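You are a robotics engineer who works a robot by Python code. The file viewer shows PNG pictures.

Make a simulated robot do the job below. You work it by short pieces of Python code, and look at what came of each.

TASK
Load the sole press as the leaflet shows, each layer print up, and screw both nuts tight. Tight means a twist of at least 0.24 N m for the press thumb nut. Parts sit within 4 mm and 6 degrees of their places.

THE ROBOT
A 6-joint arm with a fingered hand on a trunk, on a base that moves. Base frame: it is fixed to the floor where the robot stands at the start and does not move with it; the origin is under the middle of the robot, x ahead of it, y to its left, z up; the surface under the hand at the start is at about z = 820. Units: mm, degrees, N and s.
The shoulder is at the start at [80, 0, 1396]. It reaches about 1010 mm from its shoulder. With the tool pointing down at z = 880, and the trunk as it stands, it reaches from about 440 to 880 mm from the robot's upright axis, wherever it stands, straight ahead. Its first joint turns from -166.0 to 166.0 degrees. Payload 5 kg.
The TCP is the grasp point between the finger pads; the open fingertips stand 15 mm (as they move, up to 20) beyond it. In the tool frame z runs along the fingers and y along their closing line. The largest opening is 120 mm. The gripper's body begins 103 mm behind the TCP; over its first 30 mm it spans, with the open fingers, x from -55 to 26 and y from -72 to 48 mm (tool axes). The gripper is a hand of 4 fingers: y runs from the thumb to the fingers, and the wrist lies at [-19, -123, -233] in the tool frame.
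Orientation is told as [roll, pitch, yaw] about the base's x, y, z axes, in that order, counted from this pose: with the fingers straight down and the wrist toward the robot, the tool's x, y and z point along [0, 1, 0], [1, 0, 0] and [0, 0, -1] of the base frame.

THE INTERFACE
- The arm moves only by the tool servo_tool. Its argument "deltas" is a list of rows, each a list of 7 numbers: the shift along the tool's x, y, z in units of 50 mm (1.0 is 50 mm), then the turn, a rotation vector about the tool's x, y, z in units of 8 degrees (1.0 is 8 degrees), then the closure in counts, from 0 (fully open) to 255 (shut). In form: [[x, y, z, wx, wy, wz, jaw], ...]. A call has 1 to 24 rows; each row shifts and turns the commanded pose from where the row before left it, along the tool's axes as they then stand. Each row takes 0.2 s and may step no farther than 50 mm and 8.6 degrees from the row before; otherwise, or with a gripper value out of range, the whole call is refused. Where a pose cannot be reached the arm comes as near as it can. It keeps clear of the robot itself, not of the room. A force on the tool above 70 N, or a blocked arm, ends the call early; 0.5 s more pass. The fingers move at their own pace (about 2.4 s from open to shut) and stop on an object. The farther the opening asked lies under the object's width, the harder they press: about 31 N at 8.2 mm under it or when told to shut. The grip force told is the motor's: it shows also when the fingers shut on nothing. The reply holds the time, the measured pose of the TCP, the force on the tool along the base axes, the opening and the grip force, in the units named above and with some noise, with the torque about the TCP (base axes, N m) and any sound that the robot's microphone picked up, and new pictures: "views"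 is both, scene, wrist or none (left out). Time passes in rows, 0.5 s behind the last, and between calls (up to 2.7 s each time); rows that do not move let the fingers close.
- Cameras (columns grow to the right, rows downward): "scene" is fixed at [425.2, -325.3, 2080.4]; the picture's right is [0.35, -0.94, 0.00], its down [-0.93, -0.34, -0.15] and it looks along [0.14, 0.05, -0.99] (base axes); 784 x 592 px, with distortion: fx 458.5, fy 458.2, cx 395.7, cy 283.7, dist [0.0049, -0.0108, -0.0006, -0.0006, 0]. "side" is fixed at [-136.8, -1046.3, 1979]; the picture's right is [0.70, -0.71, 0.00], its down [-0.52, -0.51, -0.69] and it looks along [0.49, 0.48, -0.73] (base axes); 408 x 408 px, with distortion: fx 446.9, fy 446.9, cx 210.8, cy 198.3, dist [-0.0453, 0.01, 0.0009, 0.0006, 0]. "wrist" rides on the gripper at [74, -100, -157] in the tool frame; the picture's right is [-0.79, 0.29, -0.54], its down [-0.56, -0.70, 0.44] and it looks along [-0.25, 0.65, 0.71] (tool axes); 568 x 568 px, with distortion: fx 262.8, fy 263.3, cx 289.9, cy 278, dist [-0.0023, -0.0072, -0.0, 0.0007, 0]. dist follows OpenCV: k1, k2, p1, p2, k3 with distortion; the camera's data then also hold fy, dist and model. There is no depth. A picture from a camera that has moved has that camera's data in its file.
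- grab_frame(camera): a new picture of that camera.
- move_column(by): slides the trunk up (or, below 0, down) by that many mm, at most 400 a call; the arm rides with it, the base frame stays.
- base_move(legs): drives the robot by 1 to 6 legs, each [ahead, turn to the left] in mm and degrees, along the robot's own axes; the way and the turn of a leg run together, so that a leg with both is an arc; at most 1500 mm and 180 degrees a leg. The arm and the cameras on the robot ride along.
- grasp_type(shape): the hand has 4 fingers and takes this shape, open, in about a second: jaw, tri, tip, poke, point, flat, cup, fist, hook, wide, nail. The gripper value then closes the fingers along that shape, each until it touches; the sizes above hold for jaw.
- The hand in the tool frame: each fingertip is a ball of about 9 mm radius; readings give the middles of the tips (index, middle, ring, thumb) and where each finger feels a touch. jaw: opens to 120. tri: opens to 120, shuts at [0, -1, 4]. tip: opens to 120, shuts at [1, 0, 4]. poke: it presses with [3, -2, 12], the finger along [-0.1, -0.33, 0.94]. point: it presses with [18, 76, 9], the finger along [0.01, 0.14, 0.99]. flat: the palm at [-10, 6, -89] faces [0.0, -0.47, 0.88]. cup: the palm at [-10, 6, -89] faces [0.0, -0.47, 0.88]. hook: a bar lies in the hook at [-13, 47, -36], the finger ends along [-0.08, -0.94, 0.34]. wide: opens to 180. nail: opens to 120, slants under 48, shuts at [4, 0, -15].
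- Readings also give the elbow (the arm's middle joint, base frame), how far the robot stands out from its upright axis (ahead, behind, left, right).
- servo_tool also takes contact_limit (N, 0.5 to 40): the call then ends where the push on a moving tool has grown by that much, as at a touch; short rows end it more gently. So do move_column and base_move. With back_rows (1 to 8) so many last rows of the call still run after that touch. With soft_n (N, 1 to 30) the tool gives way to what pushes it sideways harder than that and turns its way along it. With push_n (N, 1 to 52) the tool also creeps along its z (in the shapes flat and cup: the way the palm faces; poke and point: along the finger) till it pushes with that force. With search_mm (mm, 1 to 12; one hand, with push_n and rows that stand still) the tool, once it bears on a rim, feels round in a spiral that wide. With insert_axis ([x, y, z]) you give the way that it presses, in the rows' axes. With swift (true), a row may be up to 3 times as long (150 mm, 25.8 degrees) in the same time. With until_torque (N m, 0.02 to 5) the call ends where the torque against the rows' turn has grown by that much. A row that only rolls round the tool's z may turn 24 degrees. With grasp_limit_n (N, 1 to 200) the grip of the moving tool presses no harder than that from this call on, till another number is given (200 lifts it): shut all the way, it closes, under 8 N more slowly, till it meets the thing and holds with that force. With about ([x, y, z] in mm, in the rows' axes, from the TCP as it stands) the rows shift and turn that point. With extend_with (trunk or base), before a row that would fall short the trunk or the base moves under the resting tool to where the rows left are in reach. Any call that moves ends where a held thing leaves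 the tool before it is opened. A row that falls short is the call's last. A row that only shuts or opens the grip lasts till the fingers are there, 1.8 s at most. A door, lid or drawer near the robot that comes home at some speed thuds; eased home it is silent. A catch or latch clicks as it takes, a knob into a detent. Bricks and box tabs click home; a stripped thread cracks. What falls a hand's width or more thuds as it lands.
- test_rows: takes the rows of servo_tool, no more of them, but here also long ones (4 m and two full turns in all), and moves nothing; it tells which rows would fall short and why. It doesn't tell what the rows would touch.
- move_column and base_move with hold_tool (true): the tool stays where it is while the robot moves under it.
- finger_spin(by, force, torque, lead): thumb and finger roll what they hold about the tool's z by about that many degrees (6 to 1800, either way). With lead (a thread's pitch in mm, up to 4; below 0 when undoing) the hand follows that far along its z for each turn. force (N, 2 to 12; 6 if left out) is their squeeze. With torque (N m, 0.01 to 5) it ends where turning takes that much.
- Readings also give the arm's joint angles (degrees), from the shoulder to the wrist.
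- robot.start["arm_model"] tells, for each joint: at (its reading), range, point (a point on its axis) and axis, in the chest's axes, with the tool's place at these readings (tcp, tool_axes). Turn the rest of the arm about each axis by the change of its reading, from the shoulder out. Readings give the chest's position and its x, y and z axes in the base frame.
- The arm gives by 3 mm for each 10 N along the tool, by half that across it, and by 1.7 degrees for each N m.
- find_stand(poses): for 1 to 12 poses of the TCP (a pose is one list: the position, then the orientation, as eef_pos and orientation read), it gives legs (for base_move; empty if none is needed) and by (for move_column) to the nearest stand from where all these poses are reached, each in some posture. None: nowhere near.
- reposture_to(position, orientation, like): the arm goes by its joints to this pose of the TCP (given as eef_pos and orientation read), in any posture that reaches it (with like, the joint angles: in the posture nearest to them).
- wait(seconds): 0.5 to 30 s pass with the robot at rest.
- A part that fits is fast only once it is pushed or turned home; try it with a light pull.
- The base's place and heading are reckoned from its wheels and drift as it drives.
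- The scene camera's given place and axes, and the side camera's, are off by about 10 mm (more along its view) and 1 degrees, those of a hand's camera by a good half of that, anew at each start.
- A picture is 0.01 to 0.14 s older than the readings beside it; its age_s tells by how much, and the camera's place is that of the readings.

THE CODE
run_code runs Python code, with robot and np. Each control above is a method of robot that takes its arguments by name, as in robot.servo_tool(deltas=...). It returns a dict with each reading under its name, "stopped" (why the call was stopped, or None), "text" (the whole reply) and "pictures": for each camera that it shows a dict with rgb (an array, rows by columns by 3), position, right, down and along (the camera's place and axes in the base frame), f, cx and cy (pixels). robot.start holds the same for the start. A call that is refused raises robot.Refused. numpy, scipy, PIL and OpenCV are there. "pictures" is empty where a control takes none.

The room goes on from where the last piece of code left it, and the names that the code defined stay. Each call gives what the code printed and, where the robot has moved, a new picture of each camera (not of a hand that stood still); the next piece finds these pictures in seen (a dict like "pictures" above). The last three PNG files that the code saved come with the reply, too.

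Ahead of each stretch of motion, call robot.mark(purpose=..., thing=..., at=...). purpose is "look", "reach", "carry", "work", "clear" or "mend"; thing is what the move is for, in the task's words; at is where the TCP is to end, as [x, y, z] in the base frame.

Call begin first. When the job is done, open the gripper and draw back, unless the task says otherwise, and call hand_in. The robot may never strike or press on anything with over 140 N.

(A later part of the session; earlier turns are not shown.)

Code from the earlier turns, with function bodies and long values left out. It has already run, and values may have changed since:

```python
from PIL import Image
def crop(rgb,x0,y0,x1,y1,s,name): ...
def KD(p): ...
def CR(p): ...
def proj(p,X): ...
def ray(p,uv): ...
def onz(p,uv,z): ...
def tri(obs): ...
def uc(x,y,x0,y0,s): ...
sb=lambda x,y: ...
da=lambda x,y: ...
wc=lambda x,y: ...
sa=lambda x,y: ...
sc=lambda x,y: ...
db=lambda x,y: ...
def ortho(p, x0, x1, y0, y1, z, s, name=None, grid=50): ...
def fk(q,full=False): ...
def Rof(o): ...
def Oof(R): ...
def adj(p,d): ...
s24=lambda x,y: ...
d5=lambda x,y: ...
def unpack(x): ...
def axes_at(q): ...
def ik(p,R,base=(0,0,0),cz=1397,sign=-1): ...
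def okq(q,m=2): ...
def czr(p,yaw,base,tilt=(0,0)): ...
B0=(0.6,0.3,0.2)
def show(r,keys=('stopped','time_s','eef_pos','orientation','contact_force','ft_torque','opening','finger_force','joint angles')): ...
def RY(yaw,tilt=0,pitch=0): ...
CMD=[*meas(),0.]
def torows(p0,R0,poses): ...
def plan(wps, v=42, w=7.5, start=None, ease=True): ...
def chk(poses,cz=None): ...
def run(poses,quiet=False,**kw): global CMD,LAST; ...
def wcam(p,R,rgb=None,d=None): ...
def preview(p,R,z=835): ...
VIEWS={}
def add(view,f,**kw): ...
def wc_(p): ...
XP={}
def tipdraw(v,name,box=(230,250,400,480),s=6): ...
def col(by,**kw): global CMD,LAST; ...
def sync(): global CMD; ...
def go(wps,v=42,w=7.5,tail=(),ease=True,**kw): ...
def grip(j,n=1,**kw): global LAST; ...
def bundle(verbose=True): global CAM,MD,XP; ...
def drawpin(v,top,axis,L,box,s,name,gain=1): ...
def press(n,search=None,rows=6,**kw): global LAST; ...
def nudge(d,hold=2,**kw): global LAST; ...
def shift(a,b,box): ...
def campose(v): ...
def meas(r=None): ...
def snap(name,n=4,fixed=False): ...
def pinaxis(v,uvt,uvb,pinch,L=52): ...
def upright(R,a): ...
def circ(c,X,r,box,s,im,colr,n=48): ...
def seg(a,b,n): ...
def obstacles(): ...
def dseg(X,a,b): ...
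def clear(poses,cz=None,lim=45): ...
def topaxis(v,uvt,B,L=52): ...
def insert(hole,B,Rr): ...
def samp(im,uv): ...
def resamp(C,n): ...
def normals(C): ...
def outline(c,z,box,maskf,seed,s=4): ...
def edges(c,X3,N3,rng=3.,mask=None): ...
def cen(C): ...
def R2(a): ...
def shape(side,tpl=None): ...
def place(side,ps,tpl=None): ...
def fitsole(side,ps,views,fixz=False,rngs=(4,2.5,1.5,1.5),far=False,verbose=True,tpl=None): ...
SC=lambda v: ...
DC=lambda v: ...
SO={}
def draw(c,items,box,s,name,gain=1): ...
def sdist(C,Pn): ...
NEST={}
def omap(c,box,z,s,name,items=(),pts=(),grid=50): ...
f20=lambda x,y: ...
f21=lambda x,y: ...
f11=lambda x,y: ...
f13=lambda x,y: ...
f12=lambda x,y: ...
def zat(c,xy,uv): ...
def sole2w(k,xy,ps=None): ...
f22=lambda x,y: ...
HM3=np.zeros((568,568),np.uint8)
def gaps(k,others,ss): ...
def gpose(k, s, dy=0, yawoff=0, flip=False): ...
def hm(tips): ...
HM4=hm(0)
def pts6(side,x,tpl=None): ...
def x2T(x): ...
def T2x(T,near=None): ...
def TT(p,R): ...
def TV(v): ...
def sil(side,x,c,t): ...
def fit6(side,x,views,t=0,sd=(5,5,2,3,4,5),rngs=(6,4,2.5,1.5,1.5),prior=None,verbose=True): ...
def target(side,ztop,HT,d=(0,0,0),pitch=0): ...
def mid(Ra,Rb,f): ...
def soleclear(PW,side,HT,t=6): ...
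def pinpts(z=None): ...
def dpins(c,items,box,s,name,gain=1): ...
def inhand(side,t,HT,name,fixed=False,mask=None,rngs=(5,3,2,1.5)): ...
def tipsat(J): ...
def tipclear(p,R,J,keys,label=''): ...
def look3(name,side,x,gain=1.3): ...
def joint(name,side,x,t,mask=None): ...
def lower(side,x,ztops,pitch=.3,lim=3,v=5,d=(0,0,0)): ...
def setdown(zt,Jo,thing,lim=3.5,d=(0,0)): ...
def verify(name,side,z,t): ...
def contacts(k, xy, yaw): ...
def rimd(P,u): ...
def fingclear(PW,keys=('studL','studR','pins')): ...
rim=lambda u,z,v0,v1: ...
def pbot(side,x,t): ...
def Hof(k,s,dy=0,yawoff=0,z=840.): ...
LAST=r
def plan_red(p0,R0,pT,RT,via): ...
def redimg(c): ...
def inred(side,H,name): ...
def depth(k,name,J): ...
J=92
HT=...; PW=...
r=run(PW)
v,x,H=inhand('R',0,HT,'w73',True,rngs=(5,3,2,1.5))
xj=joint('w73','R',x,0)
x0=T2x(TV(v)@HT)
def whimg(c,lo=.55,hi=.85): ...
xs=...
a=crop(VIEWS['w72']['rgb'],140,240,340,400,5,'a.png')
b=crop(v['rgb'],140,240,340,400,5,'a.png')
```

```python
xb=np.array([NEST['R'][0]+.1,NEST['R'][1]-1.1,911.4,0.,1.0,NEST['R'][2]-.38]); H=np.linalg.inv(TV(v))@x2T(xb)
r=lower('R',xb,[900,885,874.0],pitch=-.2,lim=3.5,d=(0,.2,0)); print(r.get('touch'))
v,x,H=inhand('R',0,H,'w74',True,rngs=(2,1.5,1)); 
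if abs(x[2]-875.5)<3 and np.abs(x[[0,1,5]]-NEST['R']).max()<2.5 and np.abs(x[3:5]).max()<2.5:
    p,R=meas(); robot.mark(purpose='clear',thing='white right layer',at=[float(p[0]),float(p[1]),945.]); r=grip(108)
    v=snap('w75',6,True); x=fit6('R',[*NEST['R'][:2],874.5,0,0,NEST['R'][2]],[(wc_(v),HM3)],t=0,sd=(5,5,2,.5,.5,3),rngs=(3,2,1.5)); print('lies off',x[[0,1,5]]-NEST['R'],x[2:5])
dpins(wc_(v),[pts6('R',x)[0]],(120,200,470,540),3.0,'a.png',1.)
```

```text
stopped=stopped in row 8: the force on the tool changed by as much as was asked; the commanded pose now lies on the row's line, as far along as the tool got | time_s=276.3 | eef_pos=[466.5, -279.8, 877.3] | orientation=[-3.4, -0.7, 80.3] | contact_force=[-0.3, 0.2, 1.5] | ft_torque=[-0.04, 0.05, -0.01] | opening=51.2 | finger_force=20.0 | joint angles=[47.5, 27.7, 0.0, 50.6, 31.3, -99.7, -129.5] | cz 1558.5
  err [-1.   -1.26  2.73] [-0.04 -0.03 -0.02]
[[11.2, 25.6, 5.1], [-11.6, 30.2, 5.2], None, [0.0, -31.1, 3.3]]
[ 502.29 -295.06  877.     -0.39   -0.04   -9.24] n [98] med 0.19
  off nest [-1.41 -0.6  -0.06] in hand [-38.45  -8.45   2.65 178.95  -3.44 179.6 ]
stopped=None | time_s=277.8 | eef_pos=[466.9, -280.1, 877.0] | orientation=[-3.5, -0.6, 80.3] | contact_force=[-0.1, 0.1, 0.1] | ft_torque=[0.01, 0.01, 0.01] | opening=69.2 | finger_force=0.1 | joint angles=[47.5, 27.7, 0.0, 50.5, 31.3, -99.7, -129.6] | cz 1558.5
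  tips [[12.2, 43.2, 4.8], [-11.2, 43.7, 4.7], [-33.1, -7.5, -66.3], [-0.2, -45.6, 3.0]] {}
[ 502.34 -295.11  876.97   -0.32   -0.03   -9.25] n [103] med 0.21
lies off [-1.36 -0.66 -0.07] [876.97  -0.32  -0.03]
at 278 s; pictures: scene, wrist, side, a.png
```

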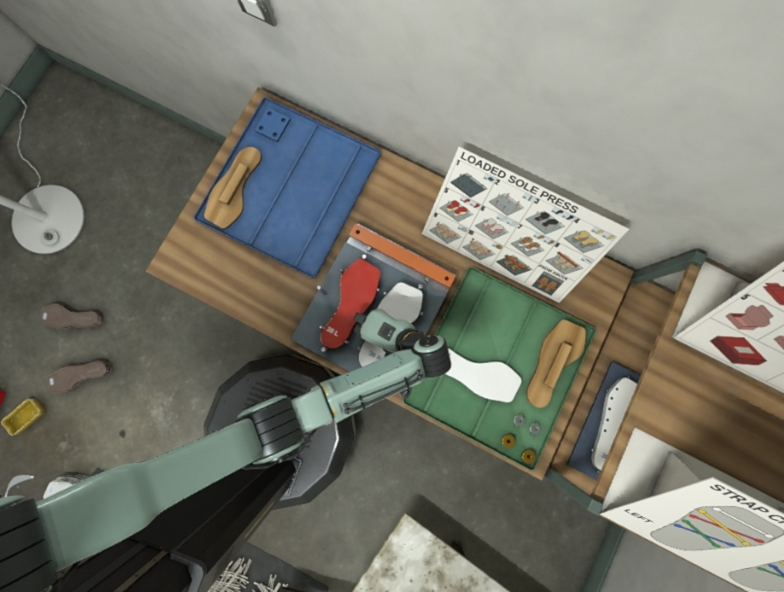

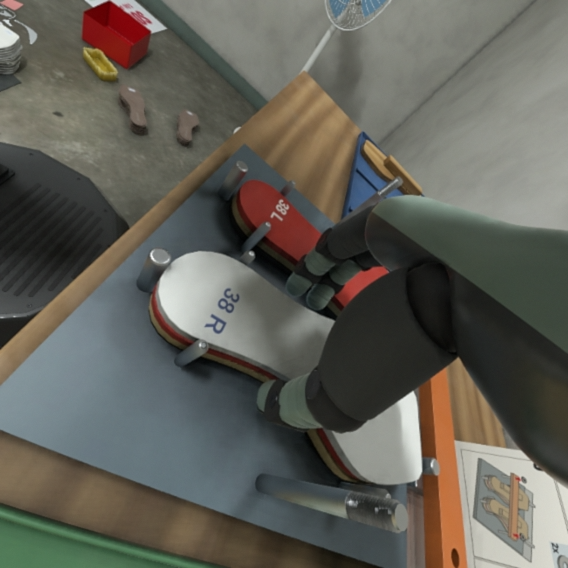

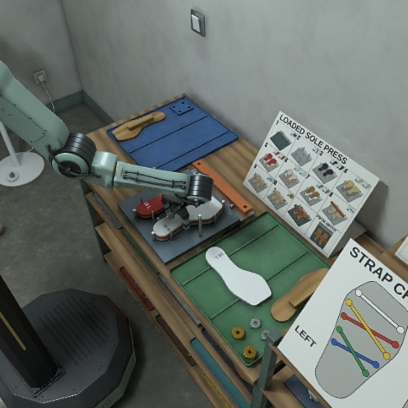

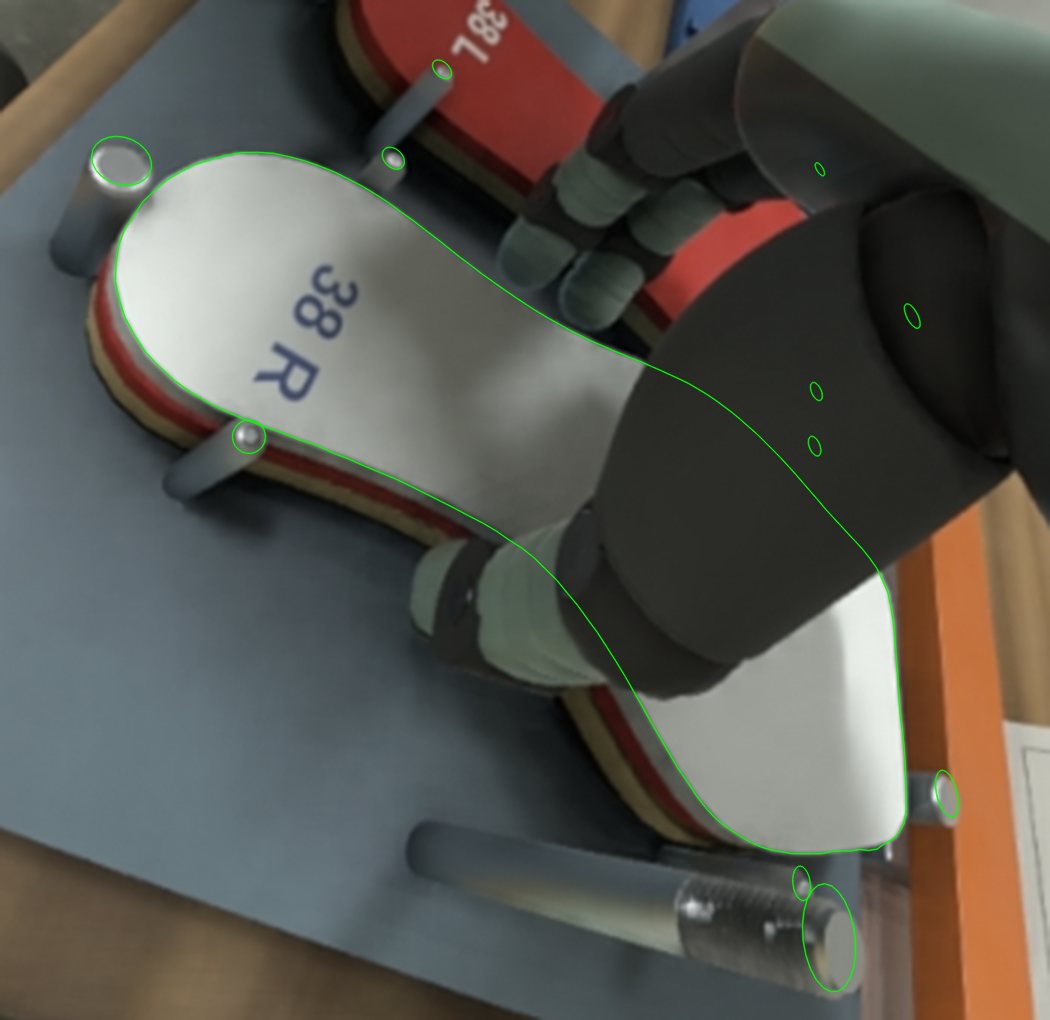

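```python
SO.pop('whR',None); sync(); p0,R0=CMD[0].copy(),CMD[1]; cz=LAST['chest position'][2]
xy,yaw,w=gpose('whL',-41,0,-2); J=92
Tw=tipclear(np.r_[xy,840],RY(yaw),J,['whL'],J)
W=[(p0+[0,0,64],R0,108),(p0+[-4,-8,108],RY(64),108),([452,-400,988],RY(28),J),(np.r_[xy+[0,16],940],RY(yaw+7),J),(np.r_[xy,900],RY(yaw),J)]
PW=plan(W); chk(PW); clear(PW); fingclear(PW); print(np.round(ik(*PW[-1][:2],B0,cz)))
```

```text
92 {'whL': [18.5, 17.0, 19.9]}
15 rows; q min [  48.   22.    0.   48.   32. -113. -127.] max [ 65.  32.   0.  79.  38. -62. -69.]
clearance {}
finger clearance {(0, 'studR'): (24, 8), (1, 'studR'): (28, 8)}
[ 65.  32.   0.  48.  35. -62. -69.]
at 278 s; pictures: none, as the robot has not moved
```

```python
r=go(W[:1],v=40,ease=False,quiet=True)
robot.mark(purpose='reach',thing='white left layer',at=[float(xy[0]),float(xy[1]),840.])
r=go(W[1:])
v=snap('w76',6,True); c=wc_(v)
x=fit6('R',[*NEST['R'][:2],876,0,0,NEST['R'][2]],[(SC(VIEWS['w76S']),None),(DC(VIEWS['w76D']),None)],t=0,sd=(5,5,2,.01,.01,5),rngs=(2,1.5)); print('whR off',x[[0,1,5]]-NEST['R'])
ps=SO['whL'][1]; x=fit6('L',[ps[0],ps[1],839,0,0,ps[2]],[(c,HM3)],t=0,sd=(5,5,3,.5,.5,5),rngs=(4,3,2,1.5)); SO['whL']=('L',np.r_[x[:2],x[5],x[2]])
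Tw=tipclear(v['eef'],v['R'],J,['whL']); dd=sdist(place(*SO['whL'])[0],Tw[:,:2]); print(v['eef'],gpose('whL',-41,0,-2))
if dd.min()>12.5 and dd.max()<24:
    r=col(x[2]+0.9-v['eef'][2]); print(r.get('touch'))
    v,x,HT=depth('whL','w77',J)
```

```text
stopped=None | time_s=281.7 | eef_pos=[448.1, -514.3, 901.7] | orientation=[0.4, 0.5, -7.5] | contact_force=[-0.2, 0.1, -0.3] | ft_torque=[-0.06, -0.01, 0.01] | opening=75.6 | finger_force=0.1 | joint angles=[64.7, 31.7, 0.0, 48.0, 34.4, -62.8, -68.6] | cz 1558.5
  err [-3.26 -0.17  1.12] [ 0.36  0.51 -0.07]
[ 501.7  -294.3   876.92    0.     -0.     -9.04] n [159, 140] med 0.23
whR off [-2.    0.15  0.14]
[ 451.12 -555.88  839.11   -0.2    -0.15  -95.66] n [86] med 0.17
 {'whL': [16.0, 14.5, 22.2]}
[ 446.58 -515.27  901.12] (array([ 449.12, -514.48]), np.float64(-7.6637148334145735), np.float64(57.63232217027807))
stopped=None | time_s=283.0 | eef_pos=[447.9, -513.9, 839.2] | orientation=[0.3, 0.4, -7.4] | contact_force=[0.0, 1.4, 1.3] | ft_torque=[-0.02, -0.08, 0.01] | opening=75.7 | finger_force=0.1 | joint angles=[64.7, 31.6, 0.0, 48.4, 34.4, -62.9, -68.6] | cz 1497.5
  err [-1.28  1.16  1.15]
[None, [-16.0, 46.1, 14.6], None, None]
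[ 452.84 -554.86  838.91   -0.09    0.06  -95.58] n [89] med 0.17
[ 448.56 -513.94  840.04] in hand [ -40.04    9.48    0.94 -179.78    0.15  178.25]
tips from edge [16.29 14.82 21.95] [835.11 834.94 837.11]
at 283 s; pictures: scene, wrist, side
```

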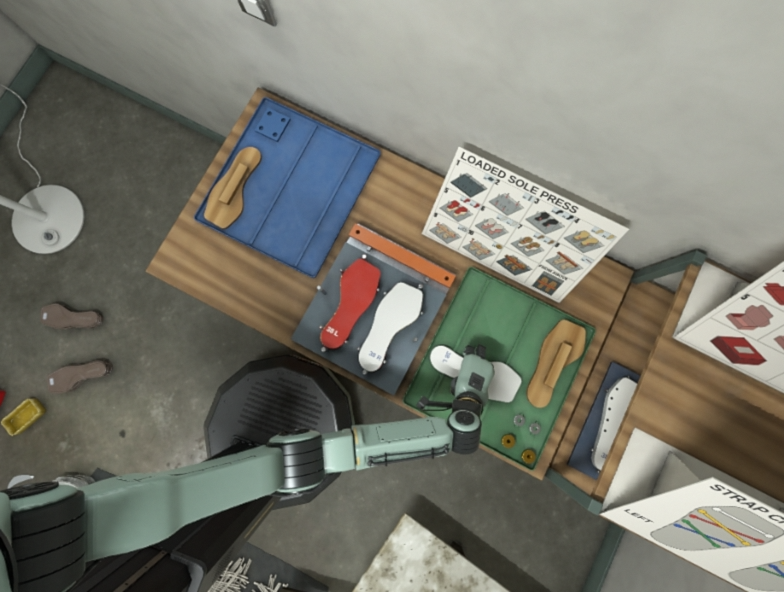

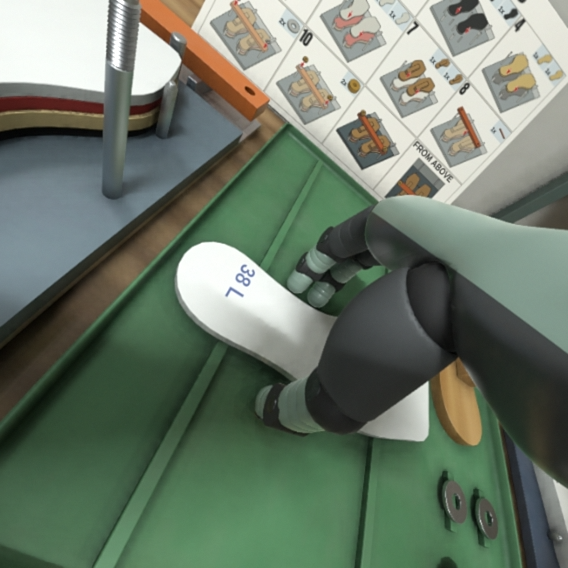

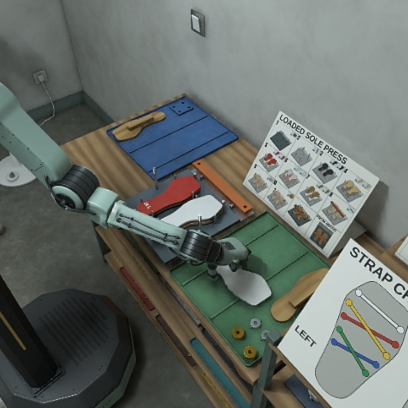

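```python
r=grip(255,2,grasp_limit_n=20)
robot.mark(purpose='carry',thing='white left layer',at=[481.,-177.,878.])
r=col(1560.5-LAST['chest position'][2]); print(r.get('touch'))
v,x,H=inhand('L',0,HT,'w78',rngs=(6,4,3,2,1.5))
draw(wc_(v),[pts6('L',x)[0],pbot('L',x,8)],(130,180,480,530),3.0,'a.png',1.)
HT=H; sync(); p0,R0=CMD[0].copy(),CMD[1]
pT,RT=target('L',913,HT,d=(0,-3,0),pitch=-1.0); print(pT,Oof(RT),p0)
W=plan_red(p0,R0,pT,RT,[(p0+[0,6,66],RY(0),255),([460,-380,995],RY(28),255),([476,-225,990],RY(57),255)])
PW=plan(W,v=36,w=6.5); chk(PW); clear(PW); soleclear(PW,'L',HT,8); fingclear([(p,R,125) for p,R,j in PW])
p,R=target('L',877,HT); print((np.r_[XP['studL'][:2],p[2]+45]-p)@R)
```

```text
stopped=None | time_s=284.9 | eef_pos=[448.1, -514.2, 839.1] | orientation=[0.2, 0.3, -7.3] | contact_force=[1.1, -0.4, 1.5] | ft_torque=[0.0, -0.11, -0.03] | opening=52.3 | finger_force=19.9 | joint angles=[64.7, 31.6, 0.0, 48.3, 34.5, -62.9, -68.7] | cz 1497.5
  tips [[12.0, 35.0, 5.4], [-11.2, 37.1, 5.0], [-33.2, -7.9, -72.1], [0.0, -36.4, 3.5]] {'touch': [[13.3, 30.4, 7.4], [-13.8, 30.5, 5.2], None, [-0.3, -28.9, 4.5]]}
stopped=None | time_s=286.3 | eef_pos=[448.0, -515.2, 901.8] | orientation=[-0.1, 0.4, -7.5] | contact_force=[0.9, 0.5, -0.1] | ft_torque=[0.04, 0.02, -0.01] | opening=51.9 | finger_force=19.8 | joint angles=[64.7, 31.4, 0.0, 48.6, 34.4, -62.7, -68.8] | cz 1560.4
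  err [-2.59  0.58 -0.89]
[[12.4, 29.1, 4.6], [-12.8, 30.7, 4.4], None, [0.7, -28.4, 3.7]]
[ 449.13 -555.2   899.23   -0.22    1.24  -95.22] n [85] med 0.2
  off nest [ -72.58 -377.47  -87.13] in hand [ -40.09    7.09    1.79 -179.91   -1.3   177.84]
[ 480.96 -180.57  913.18] [-2.3   0.   79.75] [ 447.25 -514.53  901.01]
17 rows; q min [  38.   14.    0.   52.   34. -110. -114.] max [ 65.  31.   0.  89.  38. -67. -68.]
clearance {}
sole clearance {'studR': (39, 4), 'pins': (19, 16), 'studL': (40, 15)}
finger clearance {}
[-26.98  82.5  -44.46]
at 286 s; pictures: scene, wrist, side, a.png
```

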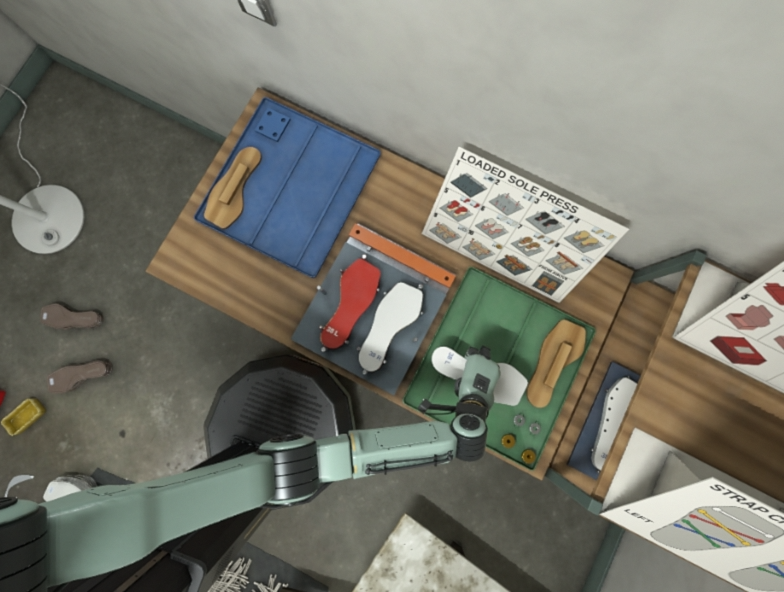

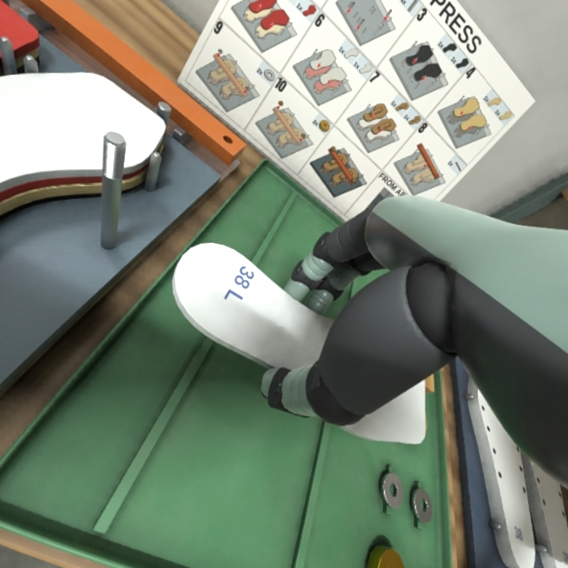

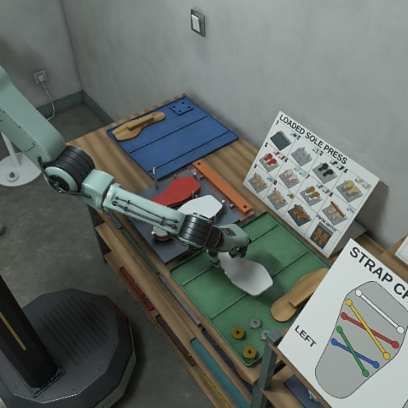

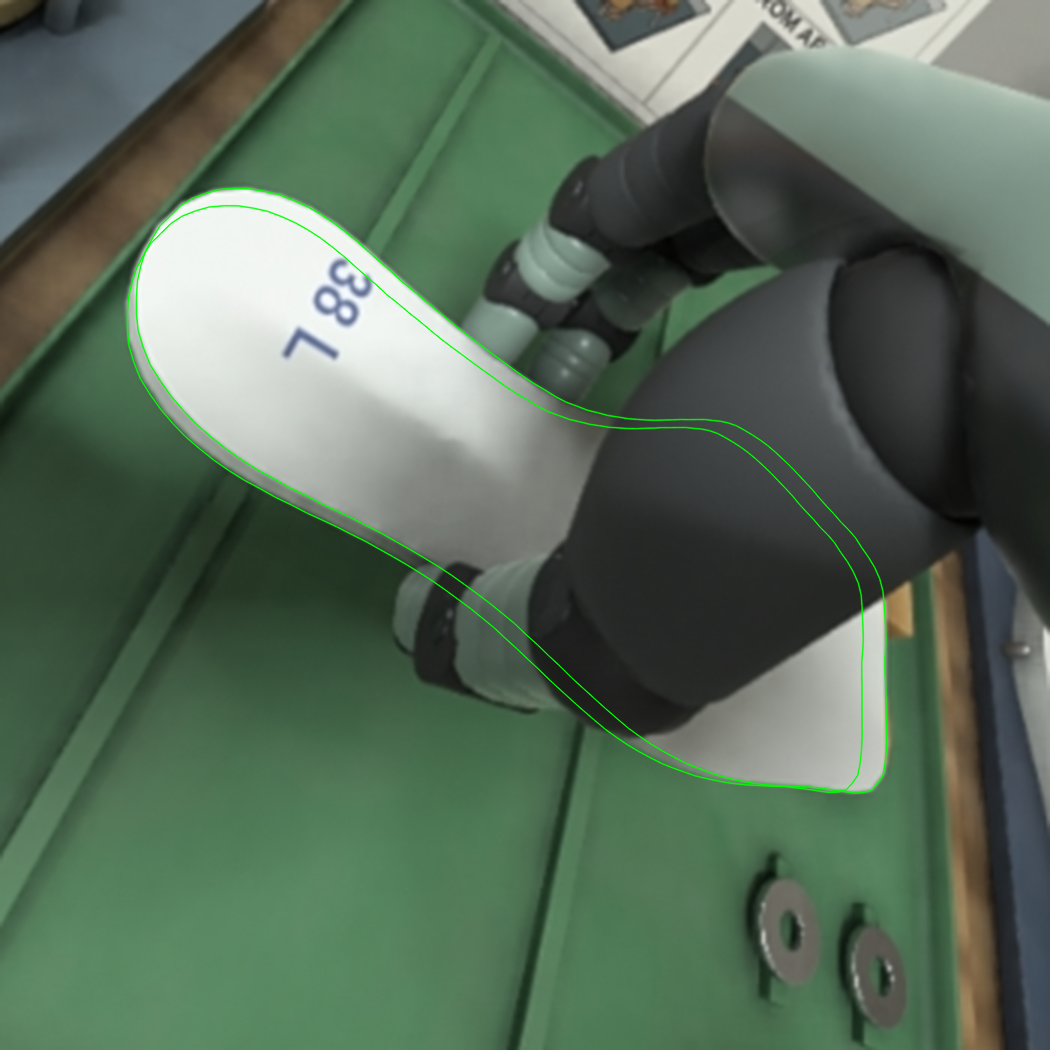

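```python
r=run(PW); print(r.get('touch'))
v=snap('w79',6,True); x0=T2x(TV(v)@HT); print('from old hold',x0[[0,1,5]]-NEST['L'],x0[2:5]); XS=[]
for t,im,rg in ((7.5,wc_(v),(3,2,1.5)),(0,wc_(v),(2,1.5,1))):
    xa=fit6('L',x0,[(im,HM4)],t=t,rngs=rg); XS.append(xa); print(t,xa[[0,1,5]]-NEST['L'],T2x(np.linalg.inv(TV(v))@x2T(xa)))
xm=np.mean(XS,0); xs=fit6('L',xm,[(SC(VIEWS['w79S']),None)],t=0,sd=(5,5,.01,.01,.01,5),rngs=(2,1.5,1.5)); print('scene',xs[[0,1,5]]-NEST['L'])
xb=(xm+xs)/2
dpins(wc_(v),[pts6('L',xb)[0],pbot('L',xb,7.5)],(120,170,470,520),3.0,'a.png',1.)
```

```text
stopped=None | time_s=290.1 | eef_pos=[480.3, -180.4, 913.6] | orientation=[-1.9, -0.2, 79.8] | contact_force=[0.0, -0.5, -0.6] | ft_torque=[0.02, 0.05, -0.03] | opening=51.7 | finger_force=20.0 | joint angles=[37.9, 16.9, 0.0, 73.6, 34.5, -105.3, -113.4] | cz 1560.3
  err [ 1.64 -0.19  0.89] [0.21 0.22 0.07]
[[11.6, 29.1, 4.8], [-12.4, 30.5, 5.1], None, [0.4, -28.9, 4.2]]
from old hold [ 1.64 -3.14  0.07] [913.73   0.18  -0.75]
[ 523.9  -180.61  913.08    0.15    0.     -7.93] n [79] med 0.14
7.5 [ 2.19 -2.88  0.16] [ -40.56    7.45    2.46 -179.94   -2.05  177.75]
[ 523.6  -180.65  912.95   -0.04   -0.12   -8.17] n [78] med 0.19
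0 [ 1.89 -2.92 -0.08] [-40.28   7.36   2.58 179.86  -1.93 177.99]
[ 522.03 -180.32  913.01    0.05   -0.06   -7.93] n [116] med 0.22
scene [ 0.31 -2.59  0.16]
at 290 s; pictures: scene, wrist, side, a.png
```

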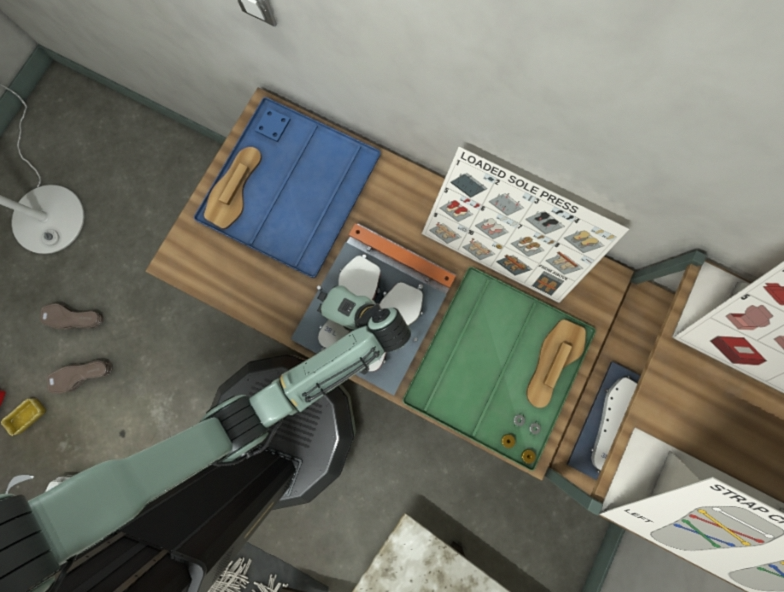

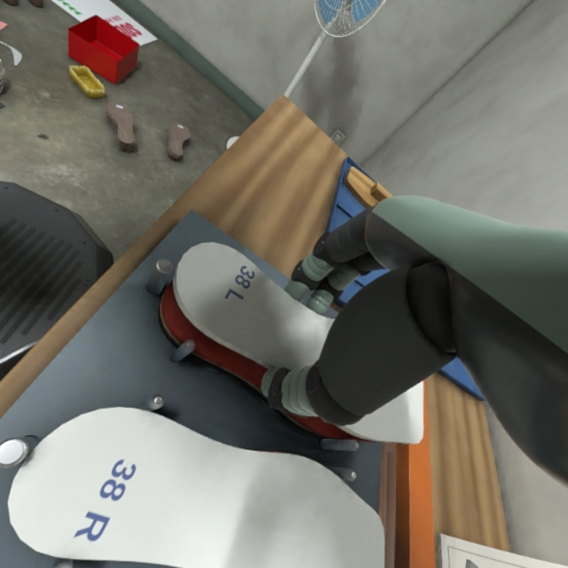

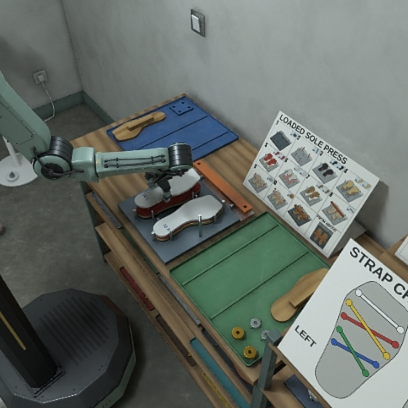

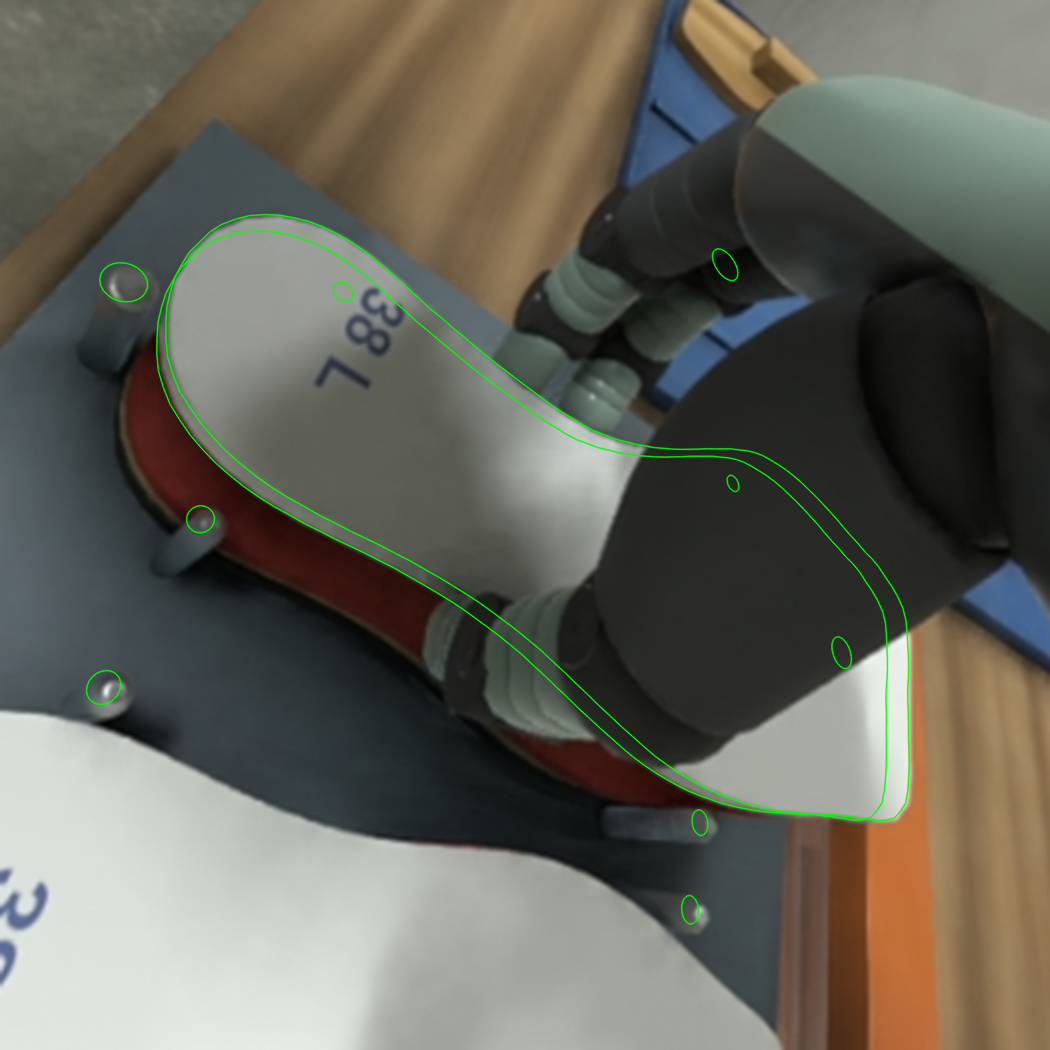

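```python
xb=(xm+3*xs)/4; H=np.linalg.inv(TV(v))@x2T(xm)
r=lower('L',xb,[901,886,875.8],pitch=-.3,lim=3.5,d=(0,0,0)); print(r.get('touch'))
v,x,H=inhand('L',0,H,'w80',True,rngs=(2,1.5,1)); 
if abs(x[2]-877.5)<3 and np.abs(x[[0,1,5]]-NEST['L']).max()<3 and np.abs(x[3:5]).max()<2.5:
    p,R=meas(); robot.mark(purpose='clear',thing='white left layer',at=[float(p[0]),float(p[1]),945.]); r=grip(112)
    v=snap('w81',6,True); x=fit6('L',[*NEST['L'][:2],877,0,0,NEST['L'][2]],[(wc_(v),HM3)],t=0,sd=(5,5,2,.5,.5,3),rngs=(3,2,1.5)); print('lies off',x[[0,1,5]]-NEST['L'],x[2:5])
dpins(wc_(v),[pts6('L',x)[0]],(120,170,470,520),3.0,'a.png',1.)
```

```text
stopped=None | time_s=292.0 | eef_pos=[481.6, -179.2, 876.6] | orientation=[-2.5, 0.2, 79.9] | contact_force=[-0.2, 0.3, 1.3] | ft_torque=[-0.05, 0.06, 0.03] | opening=51.7 | finger_force=19.8 | joint angles=[37.7, 17.2, 0.0, 67.2, 33.8, -99.6, -117.1] | cz 1560.4
  err [-0.1  -0.92  1.13] [-0.14 -0.18  0.1 ]
[[12.5, 29.0, 5.3], [-13.0, 30.9, 5.3], None, [0.0, -29.3, 3.7]]
[ 522.77 -178.82  877.05   -0.48    0.     -8.07] n [83] med 0.16
  off nest [ 1.06 -1.09  0.02] in hand [-40.29   7.37   2.53 179.59  -2.48 177.85]
stopped=None | time_s=293.5 | eef_pos=[480.7, -178.6, 876.3] | orientation=[-2.6, 0.1, 79.7] | contact_force=[-0.3, -1.0, 0.4] | ft_torque=[-0.03, 0.01, 0.03] | opening=68.4 | finger_force=0.1 | joint angles=[37.7, 17.2, 0.0, 67.1, 33.8, -99.5, -117.2] | cz 1560.3
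  tips [[11.5, 43.5, 5.3], [-9.9, 43.5, 4.8], [-32.6, -7.8, -66.7], [0.2, -44.3, 3.9]] {}
[ 522.47 -177.17  876.65   -0.25   -0.04   -8.09] n [87] med 0.14
lies off [0.76 0.55 0.  ] [876.65  -0.25  -0.04]
at 294 s; pictures: scene, wrist, side, a.png
```

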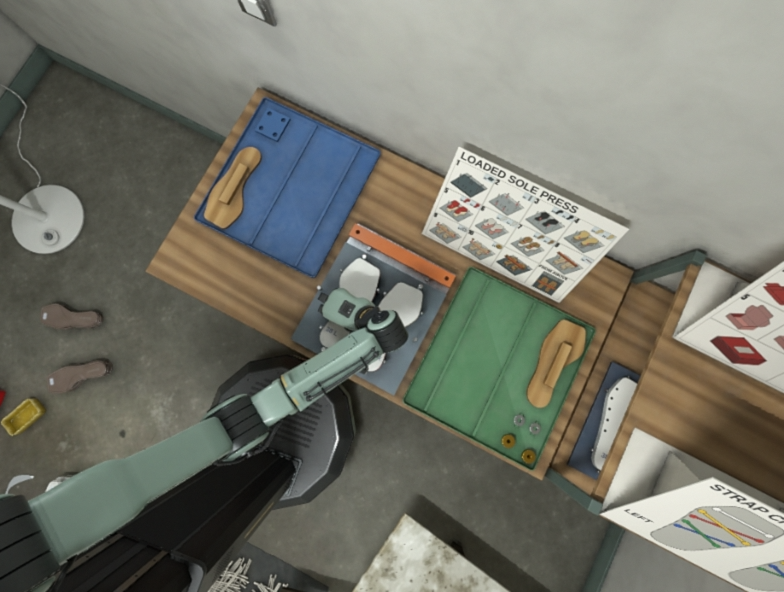

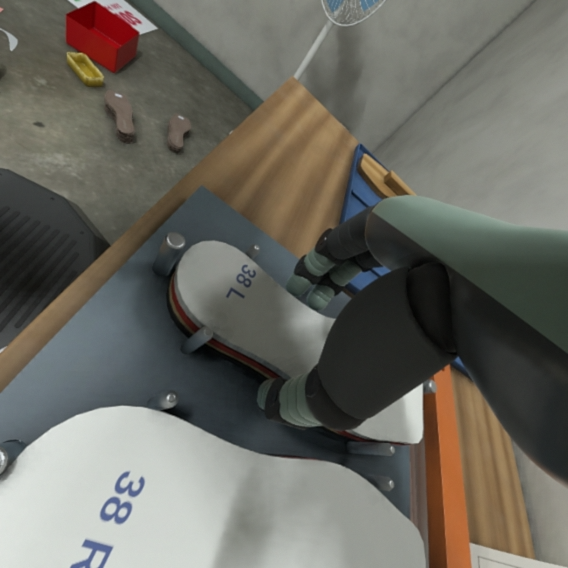

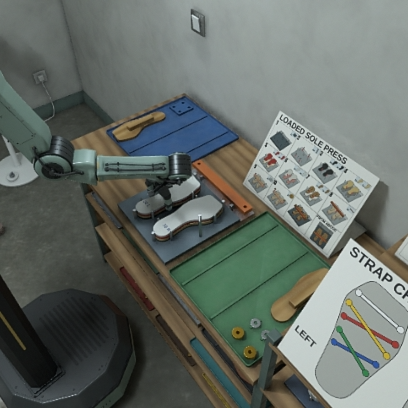

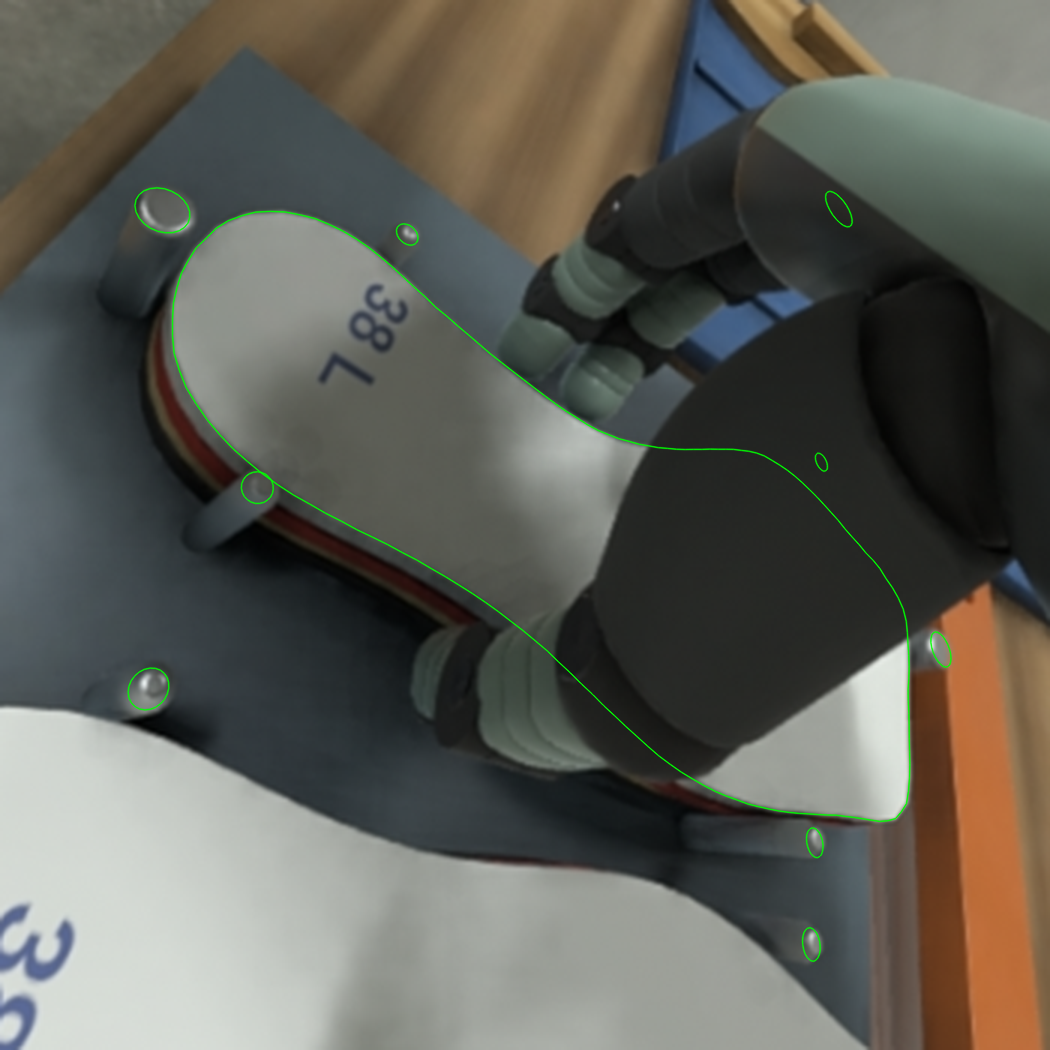

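```python
SO.pop('whL',None)
side,ps=SO['padB']
VW=[(wc_(VIEWS[n]),HM3) for n in ('w39','w40')]+[(SC(VIEWS['w81S']),None),(DC(VIEWS['w81D']),None)]
xB=fit6('L',[ps[0],ps[1],ps[3],0,0,ps[2]],VW,t=0,sd=(5,5,5,1,1,5),rngs=(3,2,1.5,1.5))
draw(wc_(VIEWS['w39']),[pts6('L',xB)[0],pbot('L',xB,12)],(0,100,300,300),4.5,'a.png',1.)
draw(wc_(VIEWS['w40']),[pts6('L',xB)[0],pbot('L',xB,12)],(0,70,300,300),4.5,'b.png',1.)
draw(SC(VIEWS['w81S']),[pts6('L',xB)[0]],(190,135,280,240),10,'c.png',1.)
```

```text
[709.91 249.88 836.91   0.03   0.01 174.03] n [121, 124, 158, 154] med 0.25
at 294 s; pictures: a.png, b.png, c.png
```

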